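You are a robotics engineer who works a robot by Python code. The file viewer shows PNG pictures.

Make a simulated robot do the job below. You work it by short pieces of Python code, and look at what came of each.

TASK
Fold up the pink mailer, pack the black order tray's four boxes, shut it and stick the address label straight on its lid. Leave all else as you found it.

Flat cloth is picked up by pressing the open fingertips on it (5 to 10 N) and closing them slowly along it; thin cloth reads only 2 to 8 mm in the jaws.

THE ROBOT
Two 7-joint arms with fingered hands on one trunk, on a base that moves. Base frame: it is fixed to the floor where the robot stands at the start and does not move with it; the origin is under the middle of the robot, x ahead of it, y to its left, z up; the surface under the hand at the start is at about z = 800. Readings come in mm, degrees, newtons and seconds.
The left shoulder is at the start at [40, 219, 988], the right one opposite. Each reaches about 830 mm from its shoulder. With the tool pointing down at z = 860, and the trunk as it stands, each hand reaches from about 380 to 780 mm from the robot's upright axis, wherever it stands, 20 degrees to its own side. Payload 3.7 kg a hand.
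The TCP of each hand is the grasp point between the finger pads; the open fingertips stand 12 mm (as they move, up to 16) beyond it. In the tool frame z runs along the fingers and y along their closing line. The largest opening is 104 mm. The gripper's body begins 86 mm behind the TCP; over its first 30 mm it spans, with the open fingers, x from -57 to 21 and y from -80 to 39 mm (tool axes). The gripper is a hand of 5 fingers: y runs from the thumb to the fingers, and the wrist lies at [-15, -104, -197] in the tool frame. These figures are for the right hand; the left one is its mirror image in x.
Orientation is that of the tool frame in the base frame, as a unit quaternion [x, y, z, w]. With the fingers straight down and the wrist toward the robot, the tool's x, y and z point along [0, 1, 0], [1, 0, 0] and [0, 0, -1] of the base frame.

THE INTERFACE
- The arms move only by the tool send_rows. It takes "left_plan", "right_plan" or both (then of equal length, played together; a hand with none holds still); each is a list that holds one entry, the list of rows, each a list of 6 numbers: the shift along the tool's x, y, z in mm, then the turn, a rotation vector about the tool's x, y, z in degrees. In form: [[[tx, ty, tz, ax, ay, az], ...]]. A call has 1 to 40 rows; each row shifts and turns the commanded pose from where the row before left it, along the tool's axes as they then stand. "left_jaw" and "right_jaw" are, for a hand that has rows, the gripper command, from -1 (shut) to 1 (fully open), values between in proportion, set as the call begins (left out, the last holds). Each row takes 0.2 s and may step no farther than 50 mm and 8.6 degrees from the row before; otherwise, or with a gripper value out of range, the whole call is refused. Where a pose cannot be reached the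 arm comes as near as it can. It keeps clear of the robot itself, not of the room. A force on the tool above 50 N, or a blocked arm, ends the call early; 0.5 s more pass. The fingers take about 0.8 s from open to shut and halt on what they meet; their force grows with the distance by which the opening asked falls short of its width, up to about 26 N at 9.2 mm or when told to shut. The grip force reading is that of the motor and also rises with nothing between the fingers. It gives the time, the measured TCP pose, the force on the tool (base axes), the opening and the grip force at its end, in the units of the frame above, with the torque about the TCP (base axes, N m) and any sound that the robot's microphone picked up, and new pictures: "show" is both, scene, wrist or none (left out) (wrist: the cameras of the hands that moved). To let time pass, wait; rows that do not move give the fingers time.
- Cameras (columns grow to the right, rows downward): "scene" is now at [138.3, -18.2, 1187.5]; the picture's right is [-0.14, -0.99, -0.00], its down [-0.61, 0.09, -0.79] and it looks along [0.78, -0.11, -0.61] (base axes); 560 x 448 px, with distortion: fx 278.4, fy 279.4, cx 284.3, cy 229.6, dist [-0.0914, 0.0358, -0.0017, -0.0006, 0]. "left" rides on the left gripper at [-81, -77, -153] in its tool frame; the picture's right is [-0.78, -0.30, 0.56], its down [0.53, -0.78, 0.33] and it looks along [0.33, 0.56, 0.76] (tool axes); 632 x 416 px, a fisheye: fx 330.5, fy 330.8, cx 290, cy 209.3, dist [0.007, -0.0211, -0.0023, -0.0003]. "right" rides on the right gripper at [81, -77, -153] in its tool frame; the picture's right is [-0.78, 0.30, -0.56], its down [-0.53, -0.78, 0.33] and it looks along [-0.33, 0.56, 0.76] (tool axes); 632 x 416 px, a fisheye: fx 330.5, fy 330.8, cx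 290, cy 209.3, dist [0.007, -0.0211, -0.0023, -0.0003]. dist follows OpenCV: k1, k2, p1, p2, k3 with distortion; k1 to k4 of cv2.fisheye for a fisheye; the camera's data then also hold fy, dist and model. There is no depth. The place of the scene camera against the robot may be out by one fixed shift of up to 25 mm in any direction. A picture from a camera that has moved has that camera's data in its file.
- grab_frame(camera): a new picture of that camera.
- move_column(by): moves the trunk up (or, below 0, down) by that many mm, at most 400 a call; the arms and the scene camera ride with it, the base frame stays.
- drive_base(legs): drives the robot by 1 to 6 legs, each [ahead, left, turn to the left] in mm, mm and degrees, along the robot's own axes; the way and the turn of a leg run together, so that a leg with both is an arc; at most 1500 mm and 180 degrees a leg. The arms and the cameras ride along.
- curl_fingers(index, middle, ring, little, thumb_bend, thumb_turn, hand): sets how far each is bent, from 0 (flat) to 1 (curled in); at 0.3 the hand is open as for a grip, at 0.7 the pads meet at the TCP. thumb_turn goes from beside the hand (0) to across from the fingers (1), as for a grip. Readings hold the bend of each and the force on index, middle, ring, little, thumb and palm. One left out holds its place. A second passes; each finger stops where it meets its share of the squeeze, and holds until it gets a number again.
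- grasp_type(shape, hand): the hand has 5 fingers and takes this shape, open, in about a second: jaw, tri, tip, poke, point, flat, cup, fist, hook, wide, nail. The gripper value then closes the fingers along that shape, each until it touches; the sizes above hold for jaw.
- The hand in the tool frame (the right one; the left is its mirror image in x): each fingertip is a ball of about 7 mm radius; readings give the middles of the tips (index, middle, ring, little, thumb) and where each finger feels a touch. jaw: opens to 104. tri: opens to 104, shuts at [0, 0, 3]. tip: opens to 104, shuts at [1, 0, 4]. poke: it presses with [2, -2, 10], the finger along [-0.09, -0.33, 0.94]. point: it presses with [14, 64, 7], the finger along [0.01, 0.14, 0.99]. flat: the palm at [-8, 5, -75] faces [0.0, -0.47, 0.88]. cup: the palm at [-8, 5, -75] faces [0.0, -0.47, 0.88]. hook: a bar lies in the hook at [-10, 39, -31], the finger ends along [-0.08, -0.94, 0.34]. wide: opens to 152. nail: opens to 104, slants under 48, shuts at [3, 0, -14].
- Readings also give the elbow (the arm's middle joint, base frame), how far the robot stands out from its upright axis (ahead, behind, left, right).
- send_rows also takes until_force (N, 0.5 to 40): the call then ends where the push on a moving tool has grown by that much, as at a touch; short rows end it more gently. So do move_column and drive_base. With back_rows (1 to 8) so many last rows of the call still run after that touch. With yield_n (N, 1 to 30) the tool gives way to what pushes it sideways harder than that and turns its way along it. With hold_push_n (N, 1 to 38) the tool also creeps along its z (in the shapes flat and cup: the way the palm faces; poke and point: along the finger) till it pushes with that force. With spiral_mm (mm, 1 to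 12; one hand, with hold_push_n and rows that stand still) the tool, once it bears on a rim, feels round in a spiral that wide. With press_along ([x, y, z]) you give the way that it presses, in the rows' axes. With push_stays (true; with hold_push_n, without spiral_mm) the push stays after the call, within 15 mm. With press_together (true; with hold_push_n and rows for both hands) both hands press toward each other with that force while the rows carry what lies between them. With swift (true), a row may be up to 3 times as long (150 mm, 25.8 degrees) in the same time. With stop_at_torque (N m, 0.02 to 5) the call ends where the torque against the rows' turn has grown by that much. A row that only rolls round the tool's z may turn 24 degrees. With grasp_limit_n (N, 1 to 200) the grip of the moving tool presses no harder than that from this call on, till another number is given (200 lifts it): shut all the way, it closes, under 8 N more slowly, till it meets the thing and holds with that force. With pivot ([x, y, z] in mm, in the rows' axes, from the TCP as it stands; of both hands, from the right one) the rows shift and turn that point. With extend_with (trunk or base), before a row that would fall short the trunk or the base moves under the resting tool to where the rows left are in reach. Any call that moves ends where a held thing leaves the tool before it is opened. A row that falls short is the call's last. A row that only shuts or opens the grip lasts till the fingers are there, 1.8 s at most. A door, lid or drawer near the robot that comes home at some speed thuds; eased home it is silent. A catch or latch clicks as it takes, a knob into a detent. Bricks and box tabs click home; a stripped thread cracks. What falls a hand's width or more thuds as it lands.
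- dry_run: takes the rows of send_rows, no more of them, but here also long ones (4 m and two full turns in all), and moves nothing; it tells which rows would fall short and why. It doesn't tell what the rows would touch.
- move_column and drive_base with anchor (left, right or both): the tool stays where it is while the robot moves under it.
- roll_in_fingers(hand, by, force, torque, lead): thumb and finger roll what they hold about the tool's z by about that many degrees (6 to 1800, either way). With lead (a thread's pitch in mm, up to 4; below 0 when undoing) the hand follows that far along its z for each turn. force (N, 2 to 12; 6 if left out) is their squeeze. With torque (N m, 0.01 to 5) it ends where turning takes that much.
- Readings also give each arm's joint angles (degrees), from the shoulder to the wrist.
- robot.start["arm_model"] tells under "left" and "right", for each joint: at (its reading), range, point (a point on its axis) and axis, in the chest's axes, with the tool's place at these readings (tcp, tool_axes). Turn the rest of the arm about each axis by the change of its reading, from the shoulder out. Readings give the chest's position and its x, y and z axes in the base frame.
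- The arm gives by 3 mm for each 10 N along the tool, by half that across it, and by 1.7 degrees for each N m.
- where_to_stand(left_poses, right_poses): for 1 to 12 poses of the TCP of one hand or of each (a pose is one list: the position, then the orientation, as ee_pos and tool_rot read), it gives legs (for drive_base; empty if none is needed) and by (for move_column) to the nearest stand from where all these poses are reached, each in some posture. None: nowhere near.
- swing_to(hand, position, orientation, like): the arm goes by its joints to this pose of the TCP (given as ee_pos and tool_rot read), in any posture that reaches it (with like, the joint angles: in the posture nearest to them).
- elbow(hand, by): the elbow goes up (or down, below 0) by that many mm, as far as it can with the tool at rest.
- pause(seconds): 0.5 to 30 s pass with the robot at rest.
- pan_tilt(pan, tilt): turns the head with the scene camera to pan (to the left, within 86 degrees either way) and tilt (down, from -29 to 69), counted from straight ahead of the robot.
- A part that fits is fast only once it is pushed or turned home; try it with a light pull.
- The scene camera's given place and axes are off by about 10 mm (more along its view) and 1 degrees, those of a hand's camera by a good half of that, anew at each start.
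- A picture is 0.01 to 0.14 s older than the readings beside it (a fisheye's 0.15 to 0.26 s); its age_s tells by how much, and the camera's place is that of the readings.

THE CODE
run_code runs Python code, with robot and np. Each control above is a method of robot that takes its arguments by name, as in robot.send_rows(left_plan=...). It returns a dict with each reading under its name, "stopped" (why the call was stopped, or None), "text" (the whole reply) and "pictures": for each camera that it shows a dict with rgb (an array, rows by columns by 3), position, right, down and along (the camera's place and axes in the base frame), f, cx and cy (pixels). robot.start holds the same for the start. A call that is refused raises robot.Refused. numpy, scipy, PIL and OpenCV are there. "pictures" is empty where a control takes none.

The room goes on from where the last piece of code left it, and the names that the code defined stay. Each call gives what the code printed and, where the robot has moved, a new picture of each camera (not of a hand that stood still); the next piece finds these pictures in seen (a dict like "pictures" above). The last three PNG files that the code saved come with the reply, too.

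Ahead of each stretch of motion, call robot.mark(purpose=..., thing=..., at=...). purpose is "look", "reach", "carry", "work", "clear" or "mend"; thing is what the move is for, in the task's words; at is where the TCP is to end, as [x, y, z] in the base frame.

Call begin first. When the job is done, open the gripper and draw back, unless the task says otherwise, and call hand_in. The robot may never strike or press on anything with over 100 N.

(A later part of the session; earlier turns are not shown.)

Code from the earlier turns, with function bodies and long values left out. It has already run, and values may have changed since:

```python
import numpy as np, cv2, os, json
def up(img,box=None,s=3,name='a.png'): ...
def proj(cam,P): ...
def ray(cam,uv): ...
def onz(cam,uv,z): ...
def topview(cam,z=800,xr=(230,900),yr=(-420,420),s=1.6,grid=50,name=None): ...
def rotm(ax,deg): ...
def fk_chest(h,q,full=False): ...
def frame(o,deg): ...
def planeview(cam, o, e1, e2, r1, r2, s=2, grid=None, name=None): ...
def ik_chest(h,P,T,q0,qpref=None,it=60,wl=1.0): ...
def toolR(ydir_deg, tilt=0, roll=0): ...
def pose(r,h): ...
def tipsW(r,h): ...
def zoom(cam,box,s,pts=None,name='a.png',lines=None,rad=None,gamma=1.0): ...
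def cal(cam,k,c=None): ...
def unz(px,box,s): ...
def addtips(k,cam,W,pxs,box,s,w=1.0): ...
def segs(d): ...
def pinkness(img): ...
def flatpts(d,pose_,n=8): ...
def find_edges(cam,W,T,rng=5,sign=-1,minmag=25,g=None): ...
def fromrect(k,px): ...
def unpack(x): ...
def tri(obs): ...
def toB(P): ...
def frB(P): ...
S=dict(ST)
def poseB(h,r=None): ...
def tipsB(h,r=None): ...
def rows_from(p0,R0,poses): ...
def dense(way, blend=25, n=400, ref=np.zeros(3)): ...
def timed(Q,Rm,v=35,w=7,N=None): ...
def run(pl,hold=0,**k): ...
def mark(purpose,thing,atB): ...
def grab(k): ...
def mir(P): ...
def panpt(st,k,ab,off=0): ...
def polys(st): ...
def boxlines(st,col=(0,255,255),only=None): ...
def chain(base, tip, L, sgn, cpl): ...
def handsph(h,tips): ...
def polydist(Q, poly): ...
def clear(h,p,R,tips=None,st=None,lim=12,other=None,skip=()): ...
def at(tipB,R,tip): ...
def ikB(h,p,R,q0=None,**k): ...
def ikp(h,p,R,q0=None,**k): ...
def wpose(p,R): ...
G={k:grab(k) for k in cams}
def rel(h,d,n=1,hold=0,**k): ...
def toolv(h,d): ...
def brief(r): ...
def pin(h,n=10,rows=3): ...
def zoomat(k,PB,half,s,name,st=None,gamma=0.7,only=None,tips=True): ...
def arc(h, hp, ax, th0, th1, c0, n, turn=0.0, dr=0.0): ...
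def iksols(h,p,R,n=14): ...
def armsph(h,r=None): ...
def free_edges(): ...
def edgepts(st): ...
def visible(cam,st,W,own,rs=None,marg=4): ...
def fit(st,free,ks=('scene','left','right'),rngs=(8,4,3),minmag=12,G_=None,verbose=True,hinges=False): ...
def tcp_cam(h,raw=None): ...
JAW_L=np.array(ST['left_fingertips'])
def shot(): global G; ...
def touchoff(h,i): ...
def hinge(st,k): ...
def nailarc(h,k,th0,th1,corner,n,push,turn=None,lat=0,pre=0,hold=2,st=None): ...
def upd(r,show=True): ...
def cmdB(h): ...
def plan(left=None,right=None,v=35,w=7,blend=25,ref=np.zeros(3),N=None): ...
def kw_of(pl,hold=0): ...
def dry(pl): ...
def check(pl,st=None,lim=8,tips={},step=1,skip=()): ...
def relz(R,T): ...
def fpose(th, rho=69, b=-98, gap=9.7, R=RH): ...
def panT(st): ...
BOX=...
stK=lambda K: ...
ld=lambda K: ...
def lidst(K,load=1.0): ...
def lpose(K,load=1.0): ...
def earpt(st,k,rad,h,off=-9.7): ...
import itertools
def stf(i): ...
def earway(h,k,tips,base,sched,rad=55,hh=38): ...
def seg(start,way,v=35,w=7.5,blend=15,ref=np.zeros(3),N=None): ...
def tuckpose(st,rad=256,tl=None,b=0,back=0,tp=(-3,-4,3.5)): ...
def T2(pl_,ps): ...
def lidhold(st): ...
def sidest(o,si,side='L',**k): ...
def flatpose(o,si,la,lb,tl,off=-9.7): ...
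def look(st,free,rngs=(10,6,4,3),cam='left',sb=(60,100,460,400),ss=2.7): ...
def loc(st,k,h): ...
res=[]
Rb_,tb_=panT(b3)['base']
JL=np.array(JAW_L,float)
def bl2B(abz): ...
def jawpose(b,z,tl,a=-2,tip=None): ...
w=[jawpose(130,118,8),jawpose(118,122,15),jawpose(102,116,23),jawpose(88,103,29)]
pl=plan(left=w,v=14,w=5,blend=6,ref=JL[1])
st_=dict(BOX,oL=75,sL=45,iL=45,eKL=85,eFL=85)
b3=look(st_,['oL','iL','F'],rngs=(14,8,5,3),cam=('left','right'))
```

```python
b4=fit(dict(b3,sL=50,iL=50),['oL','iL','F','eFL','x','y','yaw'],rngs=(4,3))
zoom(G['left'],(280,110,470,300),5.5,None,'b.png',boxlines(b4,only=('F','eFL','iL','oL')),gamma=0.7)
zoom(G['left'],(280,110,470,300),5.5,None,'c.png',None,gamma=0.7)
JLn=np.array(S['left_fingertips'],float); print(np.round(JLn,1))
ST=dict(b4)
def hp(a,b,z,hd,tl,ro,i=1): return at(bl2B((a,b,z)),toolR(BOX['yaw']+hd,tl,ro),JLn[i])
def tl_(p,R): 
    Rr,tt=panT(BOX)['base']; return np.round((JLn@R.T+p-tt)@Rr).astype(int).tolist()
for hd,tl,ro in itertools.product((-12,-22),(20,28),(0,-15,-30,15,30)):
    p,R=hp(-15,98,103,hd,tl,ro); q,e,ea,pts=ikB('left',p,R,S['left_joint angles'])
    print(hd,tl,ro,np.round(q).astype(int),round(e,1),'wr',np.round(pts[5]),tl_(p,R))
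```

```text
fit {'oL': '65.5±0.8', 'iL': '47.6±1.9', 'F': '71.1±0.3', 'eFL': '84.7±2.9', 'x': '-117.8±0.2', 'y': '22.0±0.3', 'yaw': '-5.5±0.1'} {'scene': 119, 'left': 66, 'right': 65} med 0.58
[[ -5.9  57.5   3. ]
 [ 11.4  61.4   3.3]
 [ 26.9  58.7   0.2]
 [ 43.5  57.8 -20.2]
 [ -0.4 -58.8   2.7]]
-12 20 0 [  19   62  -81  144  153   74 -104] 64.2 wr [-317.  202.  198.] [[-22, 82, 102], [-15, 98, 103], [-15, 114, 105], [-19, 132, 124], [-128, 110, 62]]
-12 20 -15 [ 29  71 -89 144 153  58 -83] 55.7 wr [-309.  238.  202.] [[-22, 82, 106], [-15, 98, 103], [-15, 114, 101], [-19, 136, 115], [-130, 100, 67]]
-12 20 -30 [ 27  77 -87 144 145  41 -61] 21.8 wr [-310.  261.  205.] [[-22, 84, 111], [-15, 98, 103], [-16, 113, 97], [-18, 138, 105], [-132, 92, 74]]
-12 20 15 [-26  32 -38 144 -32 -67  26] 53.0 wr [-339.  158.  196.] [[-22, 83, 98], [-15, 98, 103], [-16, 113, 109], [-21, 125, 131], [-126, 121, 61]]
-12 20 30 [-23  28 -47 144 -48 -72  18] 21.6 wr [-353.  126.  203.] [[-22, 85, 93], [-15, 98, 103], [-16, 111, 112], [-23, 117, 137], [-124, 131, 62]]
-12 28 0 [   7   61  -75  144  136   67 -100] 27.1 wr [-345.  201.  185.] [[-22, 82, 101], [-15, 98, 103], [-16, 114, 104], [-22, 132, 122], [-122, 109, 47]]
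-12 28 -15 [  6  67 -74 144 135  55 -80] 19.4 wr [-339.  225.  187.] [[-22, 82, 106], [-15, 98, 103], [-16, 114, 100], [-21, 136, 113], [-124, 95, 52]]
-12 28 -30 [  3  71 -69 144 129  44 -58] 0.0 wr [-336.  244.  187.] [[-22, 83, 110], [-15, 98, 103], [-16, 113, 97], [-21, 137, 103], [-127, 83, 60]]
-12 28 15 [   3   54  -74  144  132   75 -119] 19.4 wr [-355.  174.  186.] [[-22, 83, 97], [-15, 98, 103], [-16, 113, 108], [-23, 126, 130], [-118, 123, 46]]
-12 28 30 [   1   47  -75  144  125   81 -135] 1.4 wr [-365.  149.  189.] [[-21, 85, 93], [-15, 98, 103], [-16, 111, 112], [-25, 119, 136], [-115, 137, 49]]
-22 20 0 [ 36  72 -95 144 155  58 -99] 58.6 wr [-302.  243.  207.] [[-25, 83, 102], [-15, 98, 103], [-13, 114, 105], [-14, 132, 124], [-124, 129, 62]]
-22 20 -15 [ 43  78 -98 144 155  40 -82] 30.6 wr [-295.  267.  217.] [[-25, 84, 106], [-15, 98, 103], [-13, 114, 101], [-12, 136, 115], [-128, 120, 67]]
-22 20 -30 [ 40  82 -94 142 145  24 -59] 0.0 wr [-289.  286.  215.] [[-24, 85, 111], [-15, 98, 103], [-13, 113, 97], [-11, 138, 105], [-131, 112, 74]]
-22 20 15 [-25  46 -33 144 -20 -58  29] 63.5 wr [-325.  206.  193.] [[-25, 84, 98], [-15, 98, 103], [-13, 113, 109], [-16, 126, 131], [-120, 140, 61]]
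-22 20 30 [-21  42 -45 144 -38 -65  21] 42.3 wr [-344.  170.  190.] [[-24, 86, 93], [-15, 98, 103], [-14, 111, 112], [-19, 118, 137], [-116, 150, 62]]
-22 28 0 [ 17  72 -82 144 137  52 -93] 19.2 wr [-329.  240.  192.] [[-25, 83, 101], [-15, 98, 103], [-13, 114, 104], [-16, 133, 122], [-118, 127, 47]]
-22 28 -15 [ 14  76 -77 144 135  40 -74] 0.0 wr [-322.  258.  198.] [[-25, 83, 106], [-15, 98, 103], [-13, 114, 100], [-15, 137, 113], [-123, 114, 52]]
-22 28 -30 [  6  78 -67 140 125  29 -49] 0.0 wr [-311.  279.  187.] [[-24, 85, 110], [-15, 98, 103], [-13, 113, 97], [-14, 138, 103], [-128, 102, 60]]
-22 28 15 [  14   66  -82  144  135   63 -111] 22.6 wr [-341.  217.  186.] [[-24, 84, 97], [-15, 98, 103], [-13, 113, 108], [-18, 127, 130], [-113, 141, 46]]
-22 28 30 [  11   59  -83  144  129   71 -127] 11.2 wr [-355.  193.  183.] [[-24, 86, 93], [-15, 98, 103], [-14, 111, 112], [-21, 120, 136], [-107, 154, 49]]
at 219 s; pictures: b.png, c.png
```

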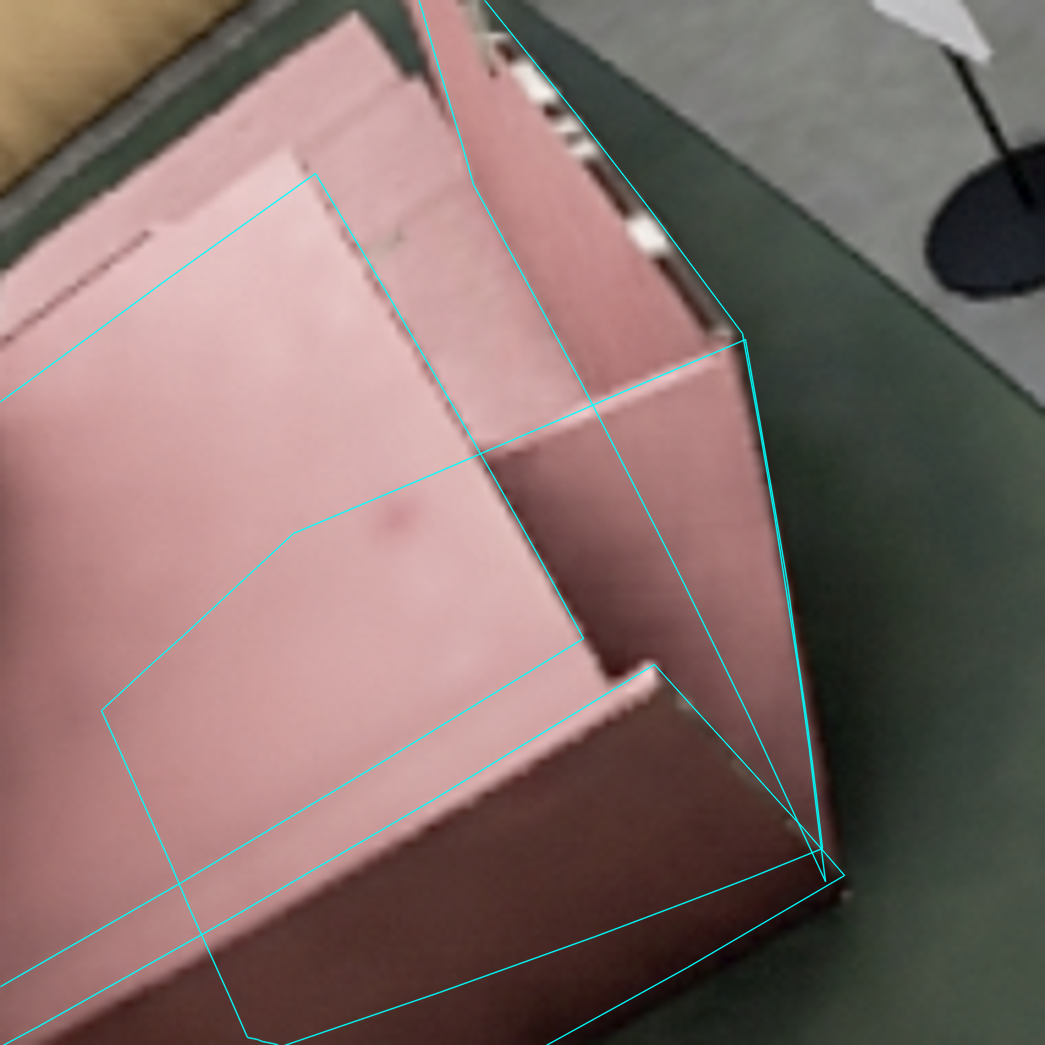

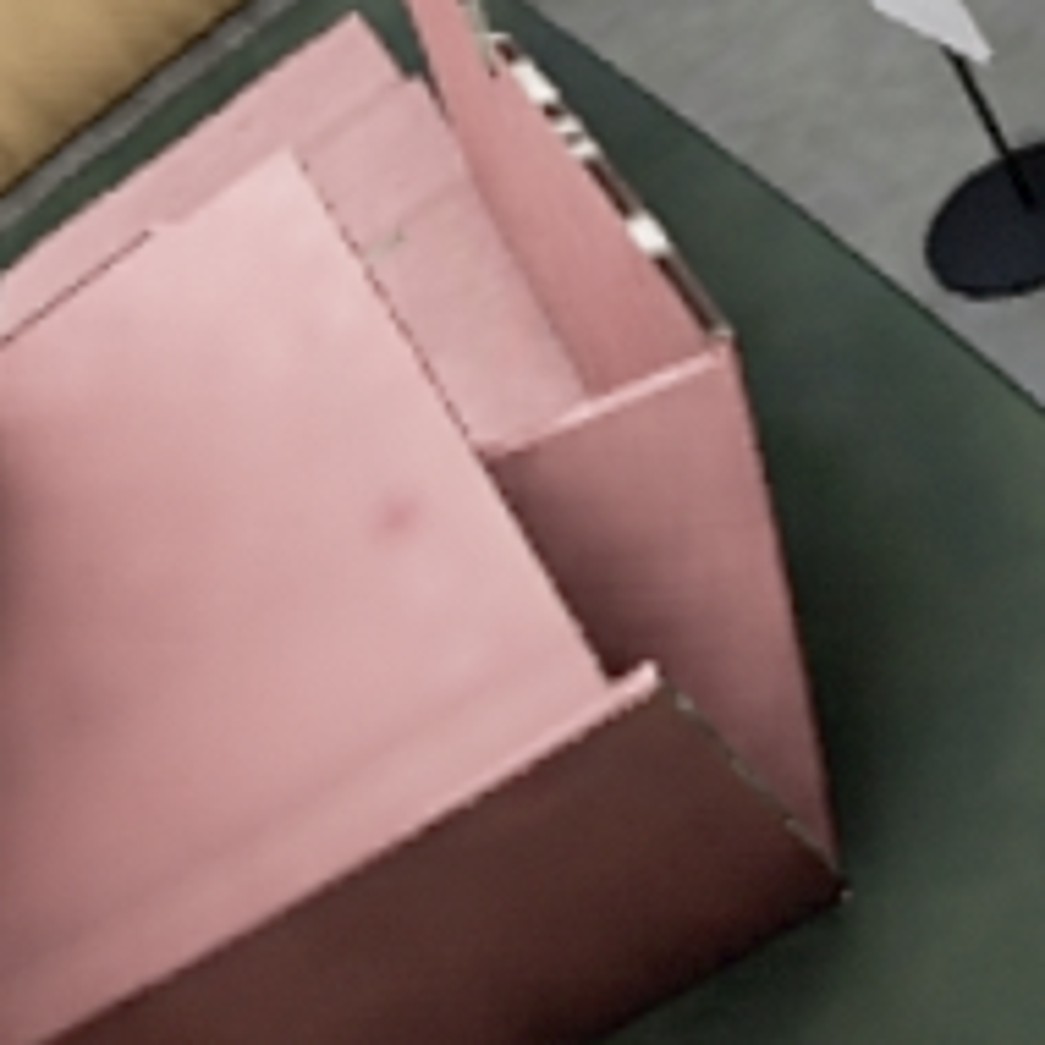

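```python
ST=fit(dict(b4,sL=92,iL=8),['oL','iL','F'],rngs=(4,3))
BOX.update({k:ST[k] for k in ('x','y','yaw','F')})
Rr0,tt0=panT(BOX)['base']
def tipsloc(p,R,T=None): return ((JLn if T is None else T)@R.T+p-tt0)@Rr0
def onplane(a,b,hd,tl,ro,c3,sl,off):
    # middle tip at (a,b); height such that the lowest finger is `off` above the plane through c3 with slope sl
    p,R=hp(a,b,100,hd,tl,ro); L=tipsloc(p,R)[:4]; n=np.array([np.sin(np.radians(sl)),np.cos(np.radians(sl))])
    d=((L[:,1:]-c3)@n).min(); return p+np.array([0,0,(off-d)/n[1]]),R
L0=tipsloc(*poseB('left')); c3=np.array([149,73.]); n=np.array([np.sin(np.radians(22)),np.cos(np.radians(22))]); print((L0[:4,1:]-c3)@n)
sw=[(-8,90,-78,30,-4),(-16,95,-64,30,-11),(-20,96,-50,30,-19),(-18,94,-37,31,-26),(-14,93,-27,31,-31)]
wS=[onplane(*s_,c3,22,9.0) for s_ in sw]
q=S['left_joint angles']
for p,R in wS:
    q,e,ea,pts=ikB('left',p,R,q); print(np.round(q).astype(int),round(e,1),np.round(tipsloc(p,R)).astype(int).tolist(),clear('left',p,R,tips=JLn,st=ST,lim=15,other=('right',*poseB('right'),None),skip=('i2','m2','r2','l2')))
tw=panpt(dict(BOX,F=88),'F',(-79.2-52,104),-9.7); print('thumb target',np.round((tw-tt0)@Rr0,1))
wP=[onplane(0,93,-27,31,-31,c3,21,9.0),onplane(12,93,-27,30,-30,c3,17,9.0),onplane(20,93,-27,28,-28,c3,11,9.0)]
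for p,R in wP: print(np.round(tipsloc(p,R)).astype(int).tolist())
pl=plan(left=wS,v=20,w=7,blend=5,ref=JLn[1]); print(len(pl['left'])); dry(pl)
```

```text
fit {'oL': '64.6±0.8', 'iL': '2.3±1.7', 'F': '71.1±0.2'} {'scene': 119, 'left': 66, 'right': 64} med 0.53
[ 8.65967336  8.90884166 11.68812471 31.85923765]
[ -2  49 -10 112 110 -66 -70] 0.0 [[-26, 90, 107], [-8, 90, 107], [6, 97, 107], [21, 111, 123], [-45, 189, 48]] {'iL': ('m1', 13.6)}
[-17  42   3 120 101 -62 -56] 0.0 [[-33, 91, 106], [-16, 95, 105], [-4, 105, 103], [9, 124, 117], [-82, 179, 48]] {'iL': ('m1', 12.9)}
[-27  33  10 128  91 -59 -42] 0.0 [[-35, 88, 108], [-20, 96, 104], [-11, 109, 100], [-2, 131, 111], [-111, 156, 52]] {'iL': ('m1', 12.3)}
[-34  21  12 134  81 -54 -32] 0.0 [[-31, 83, 111], [-18, 94, 105], [-12, 108, 99], [-8, 133, 107], [-123, 126, 55]] {'F': ('t2', 13.9), 'eFL': ('t2', 14.8), 'iL': ('r1', 11.3)}
[-39  18   9 138  72 -46 -23] 0.0 [[-24, 81, 114], [-14, 93, 106], [-11, 107, 100], [-11, 133, 106], [-125, 103, 60]] {'F': ('t2', 12.7), 'eFL': ('t1', 14.9), 'iL': ('r1', 10.6)}
thumb target [-89.9 104.   50.9]
[[-10, 81, 113], [0, 93, 106], [3, 107, 99], [3, 133, 105], [-111, 103, 59]]
[[2, 80, 109], [12, 93, 102], [15, 107, 95], [16, 133, 102], [-99, 105, 56]]
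[[10, 80, 103], [20, 93, 96], [23, 108, 90], [24, 133, 98], [-91, 109, 52]]
12
dry: every row is in reach []
at 220 s; pictures: scene
```

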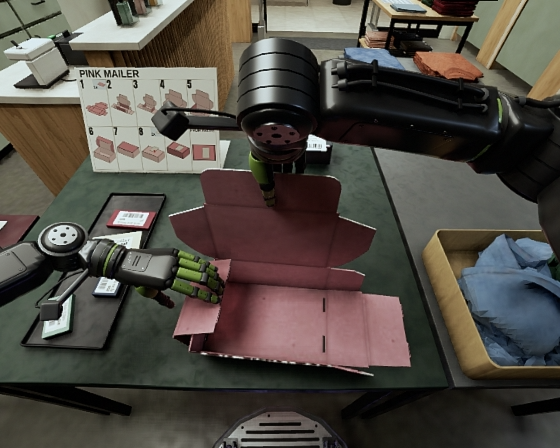

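```python
sw[-1]=(-9,93,-27,31,-31); sw[-2]=(-15,94,-37,31,-26)
wS=[onplane(*s_,c3,22,9.5) for s_ in sw]
pl=plan(left=wS,v=20,w=7,blend=5,ref=JLn[1])
mark('reach','pink mailer front wall (thumb, to push it upright)',wS[-1][0])
r=run(pl,hold=2)
b3=look(ST,['oL','sL','F','x','y','yaw'],rngs=(8,5,3),cam=('left','right'))
print(loc(b3,'iL','left')); print(loc(b3,'base','left'))
```

```text
t 224.0 stopped: None
  > left_mean force: [-0.38, 0.2, 1.02]
  > left_touch: [-, [13.9, 57.3, 9.2], [28.4, 57.6, 6.7], -, -]
  > right_mean force: [0.18, -1.8, 7.23]
  > right_touch: [[6.2, -1.0, 2.6], [-11.6, -2.7, 3.6], [-26.4, -5.2, -2.3], -, [-0.6, -5.1, 2.1]]
  left B [-175.6  124.7   88.2] idx [-128.2  104.6  114.2] thb [-226.   137.    60.5] F [-0.9 -0.2  1.7] w 97.9 ff [0.0, 0.9, 0.4, 0.1, 0.0, 0.1] q [-30  65 -21 136 156   8 -86]
  right B [-21.   18.  255.3] idx [-18.4  23.7 251.7] thb [-30.6  17.1 253.7] F [-0.2 -1.8  6.4] w 0.2 ff [13.1, 9.5, 3.1, 0.1, 25.3, 0.0] q [  91   15  -80  109   59 -100   85]
fit {'oL': '56.7±0.6', 'sL': '97.6±1.0', 'F': '73.1±0.3', 'x': '-118.2±0.2', 'y': '22.1±0.3', 'yaw': '-5.4±0.1'} {'scene': 119, 'left': 63, 'right': 67} med 0.54
[[ -17.8  299.4  -12.1]
 [  -8.4  285.1   -9.5]
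 [  -4.4  269.5   -9.8]
 [  -3.8  248.5  -25.5]
 [-118.3  257.1   28.1]]
[[ -17.8   81.2  114.2]
 [  -8.4   93.3  106.2]
 [  -4.4  107.7  100.2]
 [  -3.8  133.3  106.3]
 [-118.3  104.1   60.5]]
at 224 s; pictures: scene, left, b.png, c.png, a.png
```

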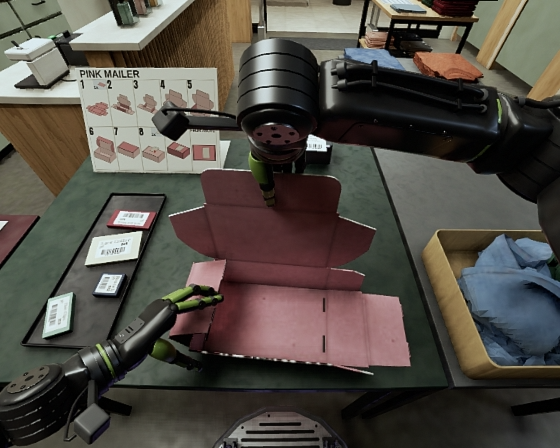

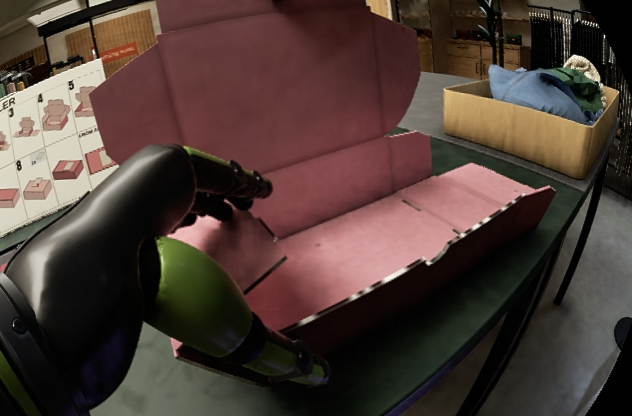

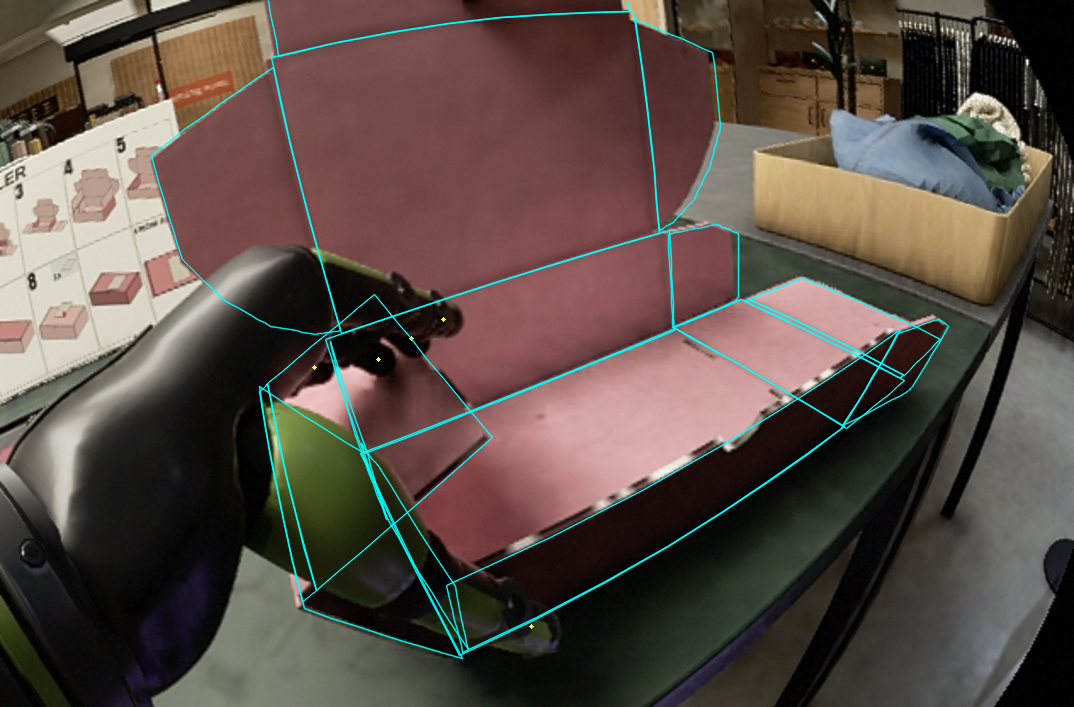

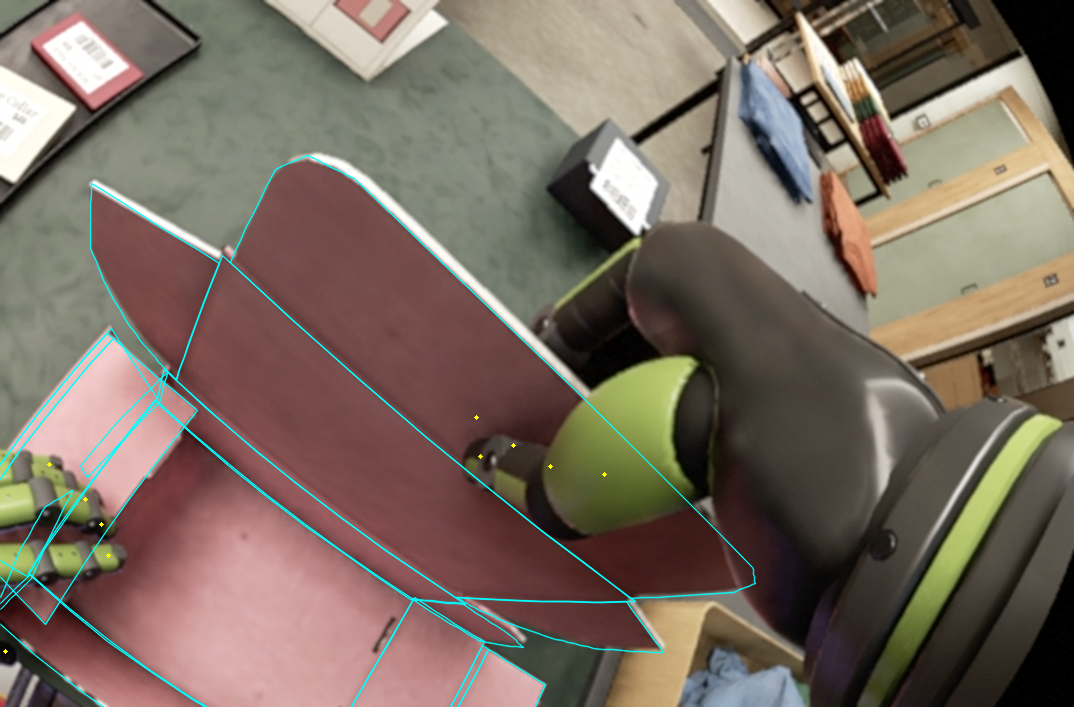

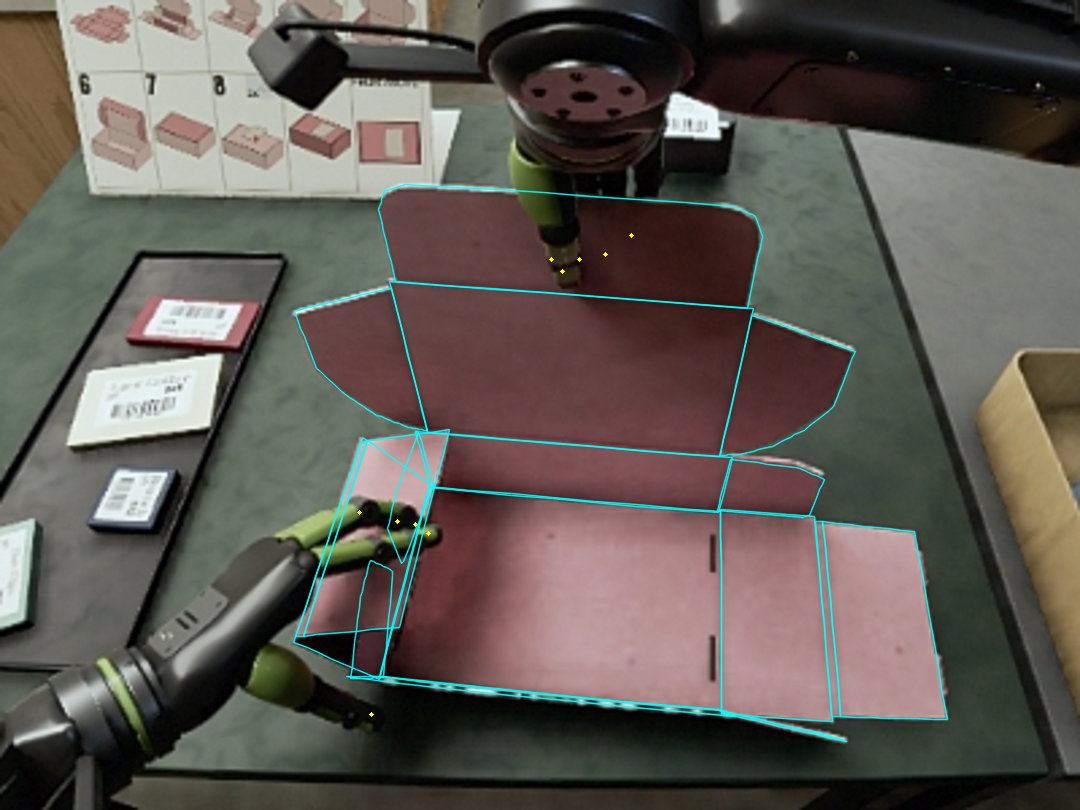

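```python
BOX.update({k:b3[k] for k in ('x','y','yaw','F')}); Rr0,tt0=panT(BOX)['base']
p,R=cmdB('left')
w=[(p+Rr0@np.array(d,float),R) for d in ((12,0,0),(21,0,-3),(27.5,0,-7.5))]
pl=plan(left=w,v=7,blend=3); print(len(pl['left']))
mark('work','pink mailer front wall (push it upright)',w[-1][0])
r=run(pl,hold=2)
b3=look(dict(b3,F=87,sL=104,eFL=86),['oL','sL','F','x','y','yaw','K'],rngs=(8,5,3),cam=('left','right'))
print(loc(b3,'iL','left')); print(loc(b3,'base','left'))
```

```text
6
t 226.1 stopped: None
  > left_mean force: [-1.24, 0.22, 1.93]
  > left_touch: [-, [14.5, 59.9, 9.7], [28.9, 58.8, 4.7], -, -]
  > right_mean force: [0.67, -0.36, 6.59]
  > right_touch: [[5.0, -0.9, 2.8], [-11.2, -3.0, 1.6], [-26.1, -5.0, -1.9], -, [-0.7, -4.9, 1.9]]
  left B [-148.8  120.7   80.6] idx [-101.4  100.7  106.7] thb [-199.4  133.9   53.9] F [-1.1 -0.1  1.7] w 95.9 ff [0.0, 1.2, 1.6, 0.0, 0.2, 0.0] q [-16  66 -33 132 152  10 -78]
  right B [-21.4  18.4 255.1] idx [-19.3  22.4 252.1] thb [-31.   17.5 253.6] F [0.3 0.2 5.9] w 0.2 ff [12.6, 10.2, 2.5, 0.0, 25.0, 0.0] q [  91   15  -80  110   59 -100   85]
fit {'oL': '53.8±0.5', 'sL': '106.3±1.1', 'F': '83.8±0.3', 'x': '-117.8±0.3', 'y': '22.3±0.3', 'yaw': '-5.5±0.1', 'K': '87.2±0.1'} {'scene': 102, 'left': 59, 'right': 65} med 0.48
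[[  8.8 300.8 -15.5]
 [ 17.6 286.5 -10.4]
 [ 24.9 270.9 -10. ]
 [ 22.6 248.7 -23.6]
 [-92.  262.4  27.7]]
[[  8.8  79.6 106.7]
 [ 17.6  91.7  97.6]
 [ 24.9 106.5  92.4]
 [ 22.6 131.7  98.7]
 [-92.  103.2  53.9]]
at 226 s; pictures: scene, left, b.png, c.png, a.png
```

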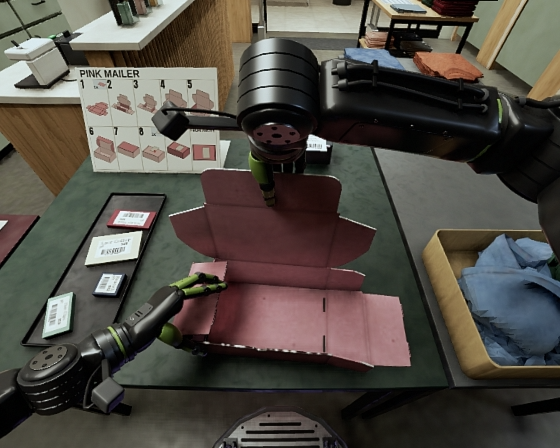

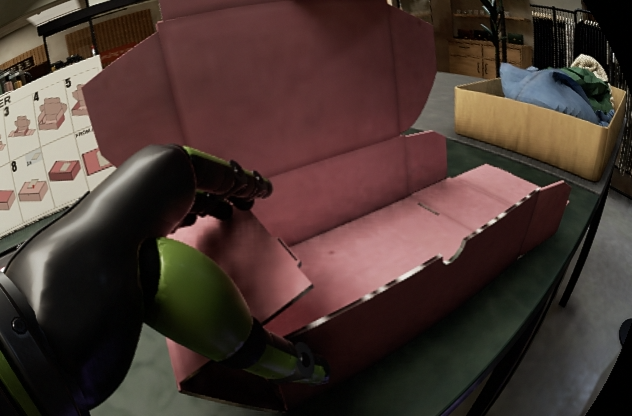

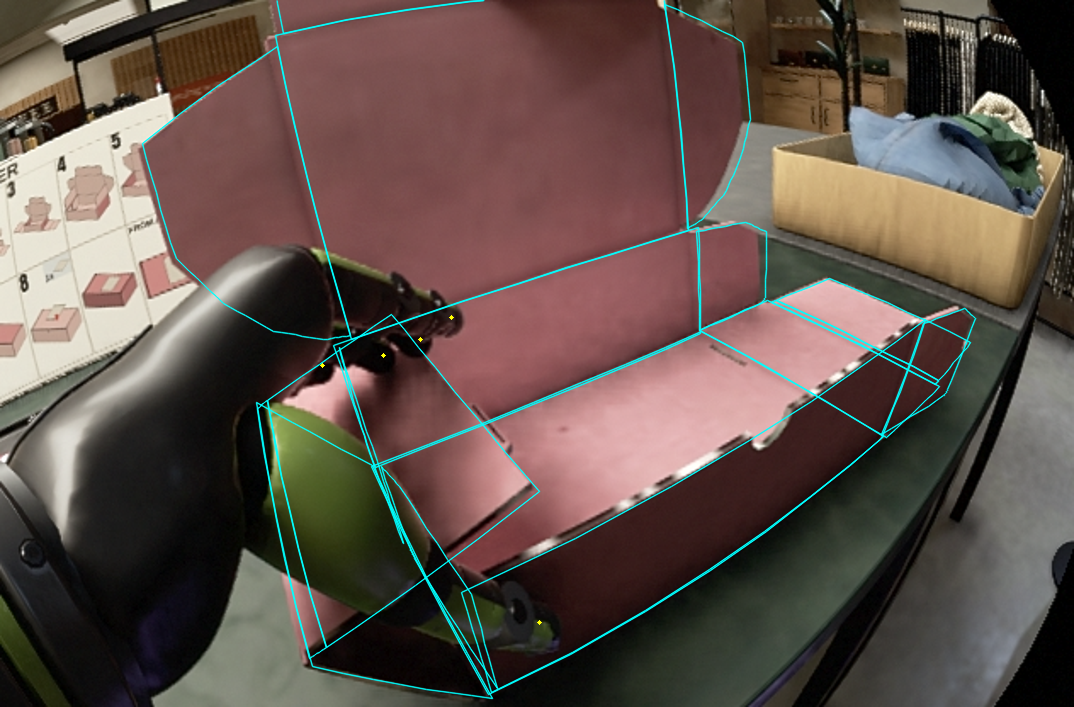

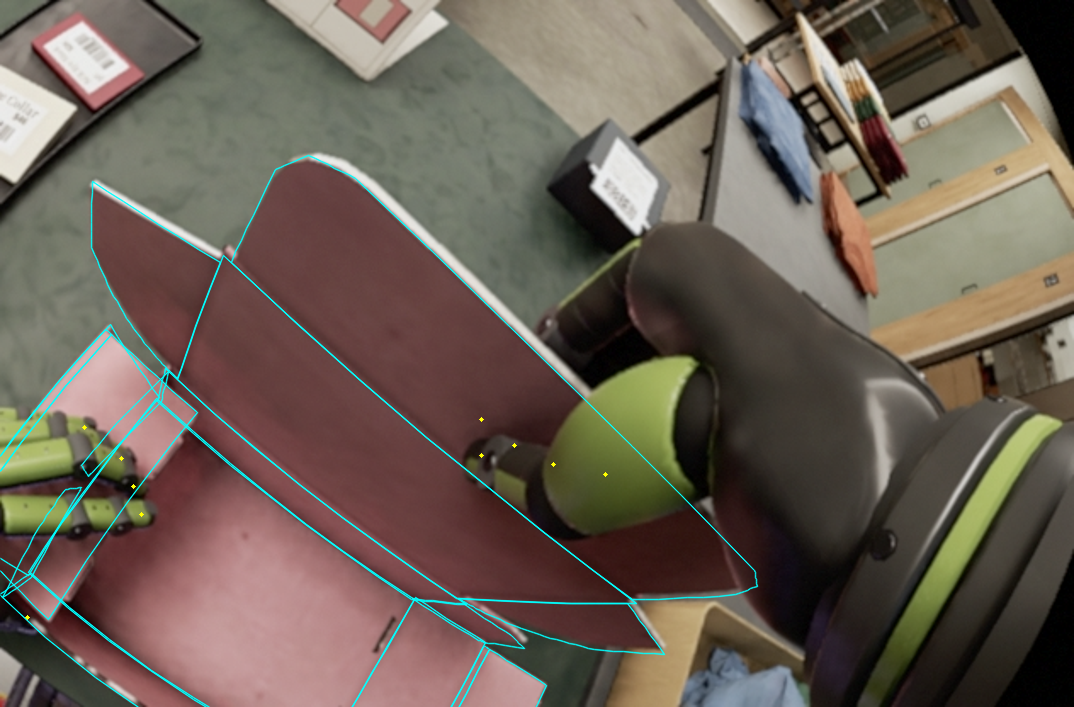

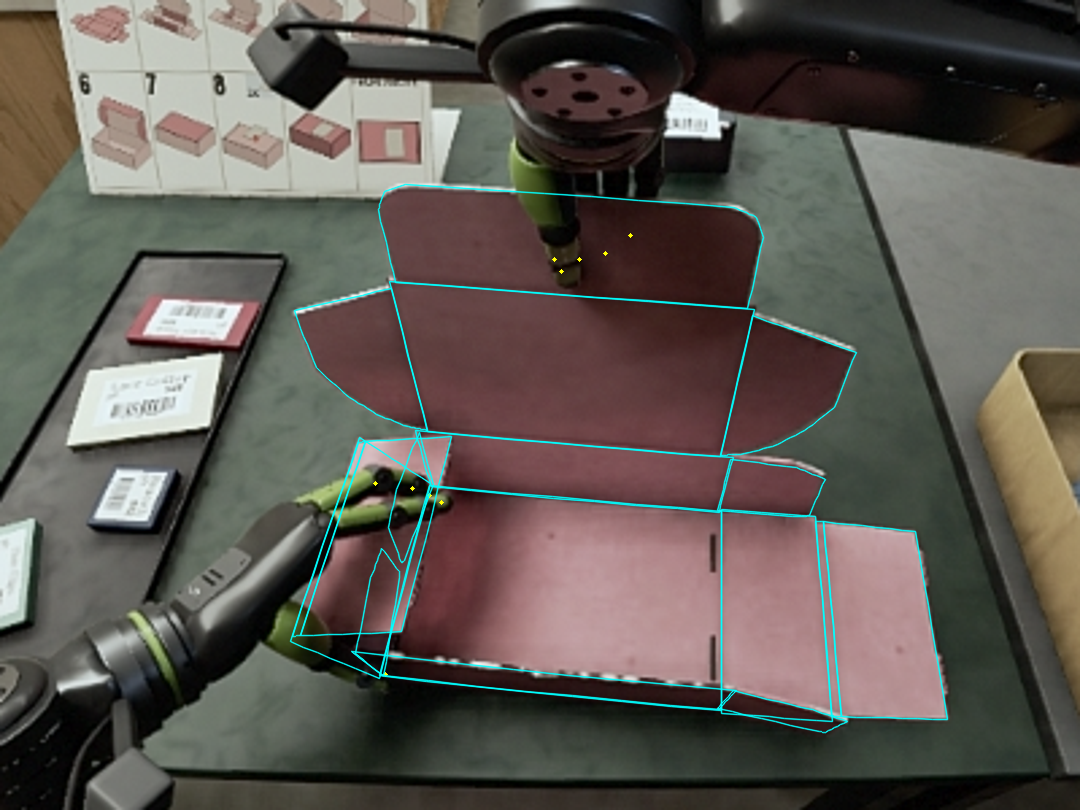

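```python
BOX.update({k:b3[k] for k in ('x','y','yaw','F','K')}); Rr0,tt0=panT(BOX)['base']; ST=dict(b3)
L0=tipsloc(*poseB('left')); c3=np.array([169,63.]); n=np.array([np.sin(np.radians(17)),np.cos(np.radians(17))]); print((L0[:4,1:]-c3)@n)
sw=[(19.5,92,-27,31,-31),(2,95,-29,31,-30),(-18,99,-38,32,-26),(-28,104,-50,34,-19),(-24,107,-64,36,-11),(-10,107,-78,38,-4),(0,106,-90,39,0)]
wS=[onplane(*s_,c3,17,7.6) for s_ in sw]
q=S['left_joint angles']
for p,R in wS:
    q,e,ea,pts=ikB('left',p,R,q); print(np.round(q).astype(int),round(e,1),np.round(tipsloc(p,R)).astype(int).tolist(),clear('left',p,R,tips=JLn,st=ST,lim=15,other=('right',*poseB('right'),None),skip=('i2','m2','r2','l2')))
pl=plan(left=wS,v=14,w=7,blend=3,ref=JLn[1]); print(len(pl['left'])); dry(pl)
```

```text
[15.86436441 12.42707924  9.99342933 23.27504918]
[ 17  74 -71 132 118  21 -39] 0.0 [[9, 80, 104], [20, 92, 97], [22, 106, 90], [23, 132, 96], [-92, 102, 50]] {'F': ('t1', -3.2), 'eFL': ('t1', -2.2), 'iL': ('r1', 7.7)}
[ 13  77 -69 133 110  20 -33] 0.0 [[-9, 83, 103], [2, 95, 96], [5, 109, 89], [7, 135, 96], [-108, 109, 49]] {'F': ('t1', 13.4), 'eFL': ('t1', 13.5), 'iL': ('r1', 7.9)}
[  5  80 -61 130  72  14  -1] 0.0 [[-31, 88, 100], [-18, 99, 94], [-12, 113, 88], [-8, 138, 96], [-122, 132, 42]] {'eFL': ('r1', 13.9), 'iL': ('r1', 8.3)}
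[ 13  82 -66 124  24  19  40] 0.0 [[-43, 96, 95], [-28, 104, 91], [-19, 117, 87], [-11, 140, 97], [-117, 159, 32]] {'eFL': ('r1', 11.6), 'iL': ('m1', 8.5)}
[ 20  78 -66 114  -8  31  63] 0.0 [[-41, 102, 91], [-24, 107, 90], [-12, 117, 88], [0, 137, 100], [-89, 184, 23]] {'eFL': ('m1', 12.8), 'iL': ('m1', 8.6)}
[ 26  70 -62 102 -23  49  70] 0.0 [[-28, 107, 90], [-10, 107, 91], [4, 114, 91], [19, 131, 105], [-46, 196, 18]] {'iL': ('m1', 9.4), 'table': ('t2', 13.1)}
[ 34  62 -63  90 -30  65  70] 0.0 [[-17, 109, 89], [0, 106, 91], [16, 110, 92], [32, 124, 107], [-12, 200, 16]] {'iL': ('m1', 9.5), 'table': ('t2', 10.9)}
13
dry: every row is in reach []
at 228 s; pictures: scene
```

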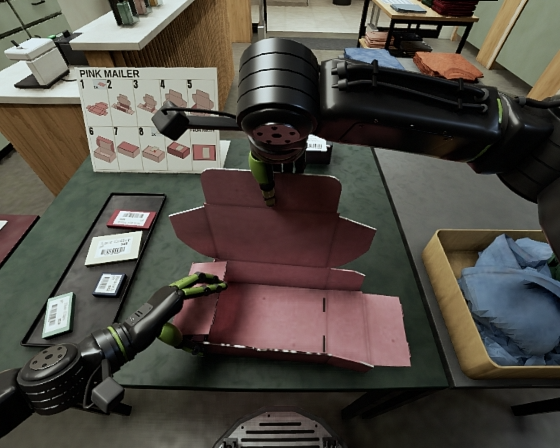

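```python
sw[0]=(20,92,-27,31,-31)
wS=[onplane(*s_,c3,17,8.4) for s_ in sw]
p0=seg(cmdB('left'),wS[:1],10,N=1)
A=p0+seg(p0[-1],wS[1:],16,7,3,JLn[1])
mark('reach','pink mailer left outer wall (thumb behind it)',wS[-1][0])
r=run({'left':A,'cmd':True},hold=2)
b3=look(dict(ST),['oL','sL','F','x','y','yaw','K'],rngs=(8,5,3),cam=('left','right'))
print(loc(b3,'iL','left')); print(loc(b3,'base','left'))
```

```text
t 231.6 stopped: None
  > left_mean force: [-1.09, 2.48, 3.47]
  > left_touch: [-, [12.0, 55.1, 9.6], -, -, -]
  > right_mean force: [-0.07, -1.26, 7.29]
  > right_touch: [[5.5, -0.9, 3.5], [-11.0, -2.8, 3.1], [-26.6, -5.2, -1.2], -, [-1.8, -4.6, 2.5]]
  left B [-114.3  178.6   56.2] idx [-125.7  131.8   92.1] thb [-109.9  224.4   17.9] F [-0.6  1.7  3.2] w 98.0 ff [0.0, 3.0, 0.1, 0.0, 0.0, 0.1] q [ 13  49 -26  90 128 -77 -95]
  right B [-21.   17.9 255.1] idx [-19.7  23.2 250.9] thb [-30.7  16.9 253.6] F [ 0.8 -1.2  6.6] w 0.2 ff [13.1, 10.1, 2.1, 0.0, 25.4, 0.0] q [  90   15  -80  110   59 -100   85]
fit {'oL': '49.9±0.7', 'sL': '111.0±0.8', 'F': '83.2±0.3', 'x': '-117.4±0.3', 'y': '22.8±0.3', 'yaw': '-5.7±0.1', 'K': '87.0±0.1'} {'scene': 109, 'left': 67, 'right': 59} med 0.58
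[[-1.910e+01  2.745e+02 -1.290e+01]
 [ 1.000e-01  2.735e+02 -9.000e+00]
 [ 1.360e+01  2.738e+02 -1.550e+01]
 [ 3.090e+01  2.643e+02 -3.310e+01]
 [-1.240e+01  1.634e+02  3.110e+01]]
[[-1.910e+01  1.076e+02  9.210e+01]
 [ 1.000e-01  1.074e+02  8.810e+01]
 [ 1.360e+01  1.091e+02  9.440e+01]
 [ 3.090e+01  1.232e+02  1.086e+02]
 [-1.240e+01  2.013e+02  1.790e+01]]
at 232 s; pictures: scene, left, b.png, c.png, a.png
```

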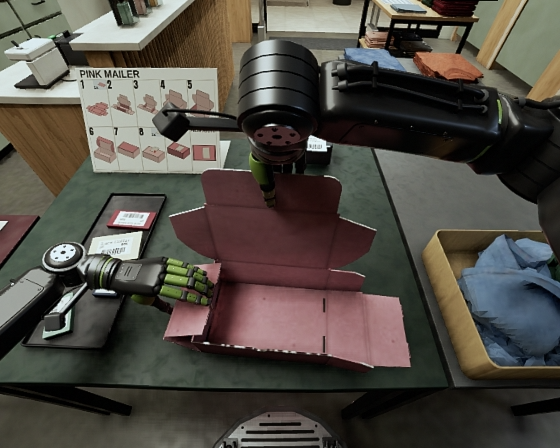

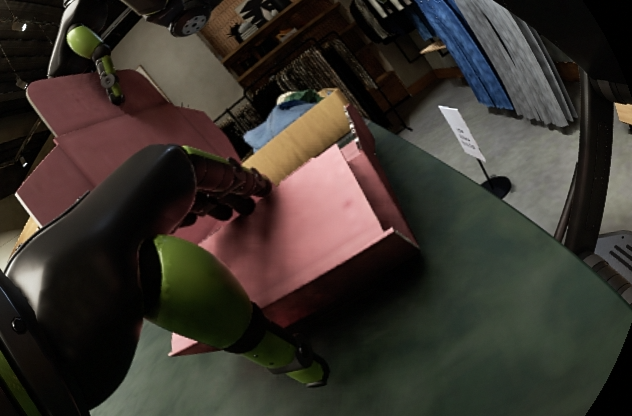

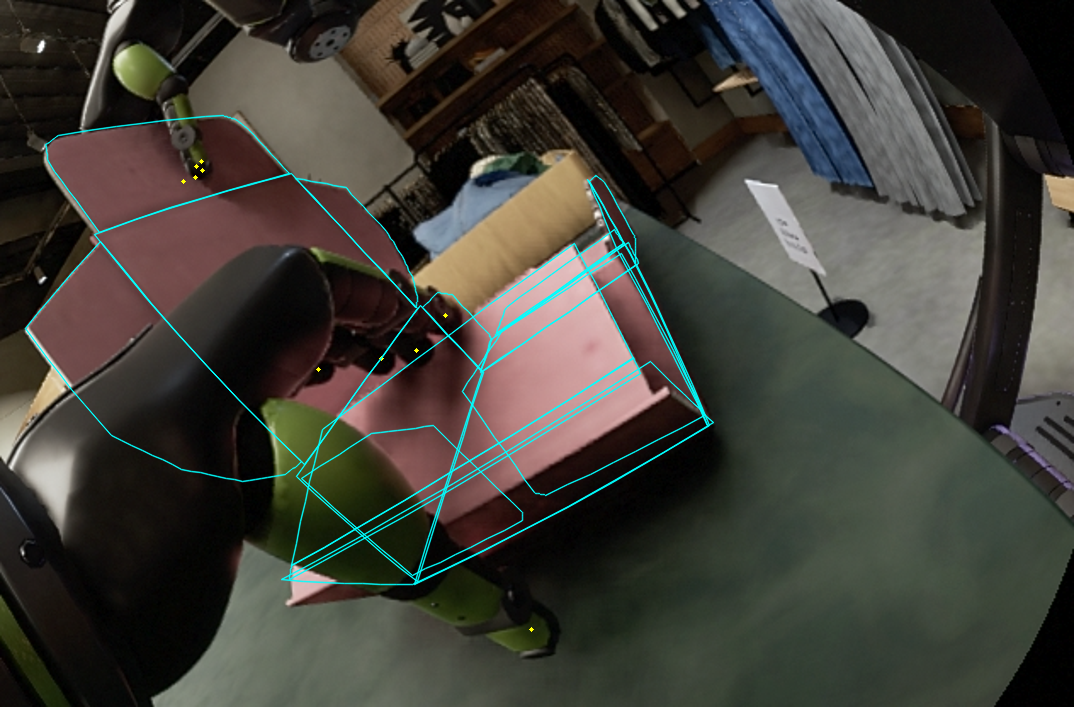

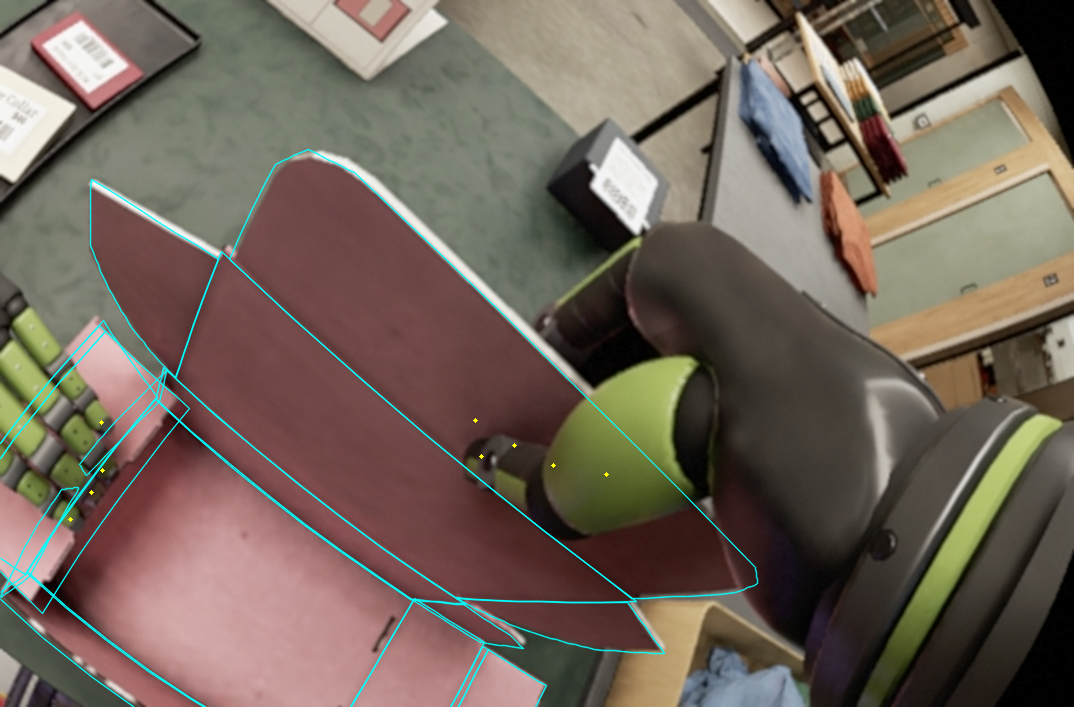

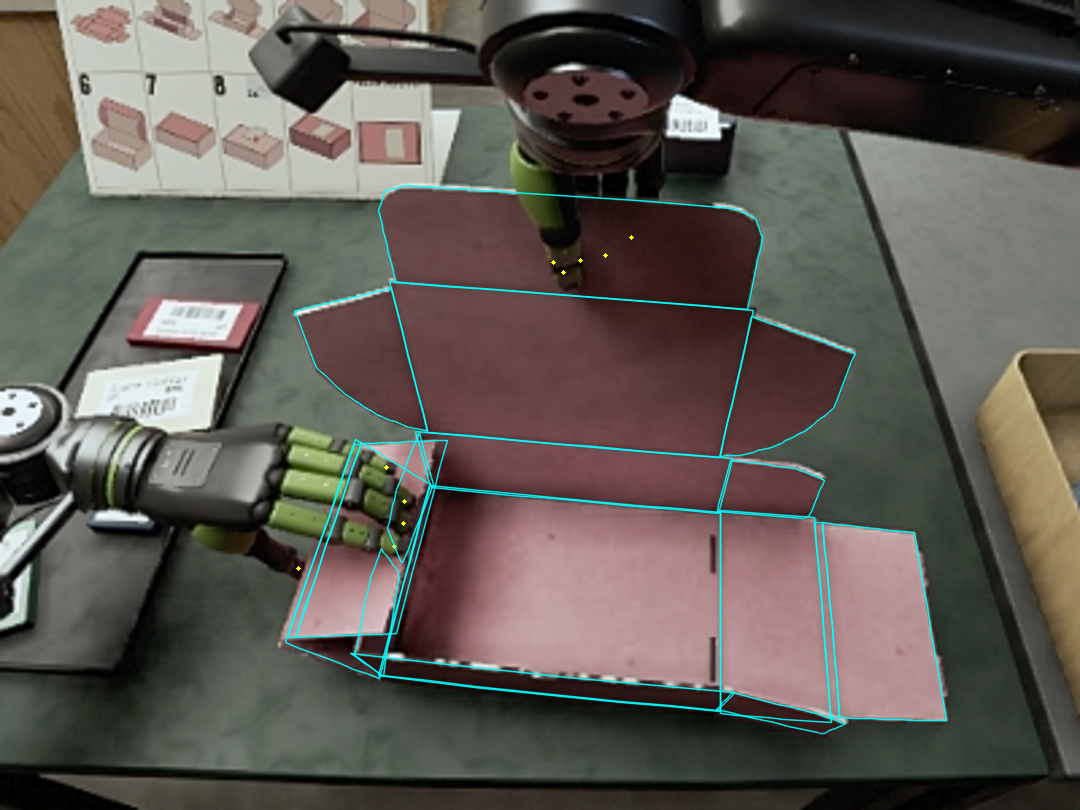

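```python
mark('work','pink mailer left outer wall (push it upright with the thumb)',poseB('left')[0])
r=upd(robot.curl_fingers(thumb_bend=0.7,hand='left'))
print(S['left_bend'],np.round(S['left_fingertips'],1))
b3=look(dict(b3,oL=61,sL=103),['oL','sL','F','x','y','yaw','K'],rngs=(10,6,4,3),cam=('left','right'))
print(loc(b3,'iL','left')); print(loc(b3,'base','left'))
```

```text
t 232.9 stopped: None
  > left_mean force: [-0.2, 0.69, 0.98]
  > left_touch: [-, [11.4, 58.6, 9.9], -, -, [2.3, -8.0, 3.7]]
  > right_mean force: [0.52, -0.66, 7.39]
  > right_touch: [[5.9, -1.8, 2.7], [-10.9, -3.1, 2.6], [-26.4, -4.3, -2.6], -, [-0.7, -5.1, 2.1]]
  left B [-113.9  179.    55.5] idx [-124.7  133.1   91.2] thb [-111.1  188.4   43. ] F [-0.3 -0.5  1. ] w 59.0 ff [0.1, 1.0, 0.0, 0.0, 1.0, 0.1] q [ 13  49 -26  90 127 -77 -95]
  right B [-20.9  17.9 255.2] idx [-19.6  23.2 251. ] thb [-30.6  17.  253.7] F [ 0.4 -0.9  8.7] w 0.2 ff [13.2, 10.2, 2.2, 0.1, 25.3, 0.0] q [  90   15  -80  110   59 -100   85]
[0.31, 0.29, 0.3, 0.3, 0.67, 1.0] [[ -6.2  58.8   1.7]
 [ 10.6  59.9   3.6]
 [ 26.1  59.9  -0.4]
 [ 43.5  57.8 -20.2]
 [  1.9 -15.3   3.7]]
fit {'oL': '51.3±0.8', 'sL': '109.4±1.3', 'F': '82.1±0.3', 'x': '-117.5±0.2', 'y': '22.8±0.3', 'yaw': '-5.7±0.1', 'K': '87.0±0.1'} {'scene': 114, 'left': 68, 'right': 68} med 0.60
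[[-18.2 271.2 -11.4]
 [ -1.4 272.9 -10.1]
 [ 14.1 271.3 -13.9]
 [ 31.4 261.9 -31.6]
 [-10.1 203.2  18.1]]
[[-18.2 109.   91.2]
 [ -1.4 107.   90.4]
 [ 14.1 109.6  93.6]
 [ 31.4 123.8 107.7]
 [-10.1 165.4  43. ]]
at 233 s; pictures: scene, left, b.png, c.png, a.png
```

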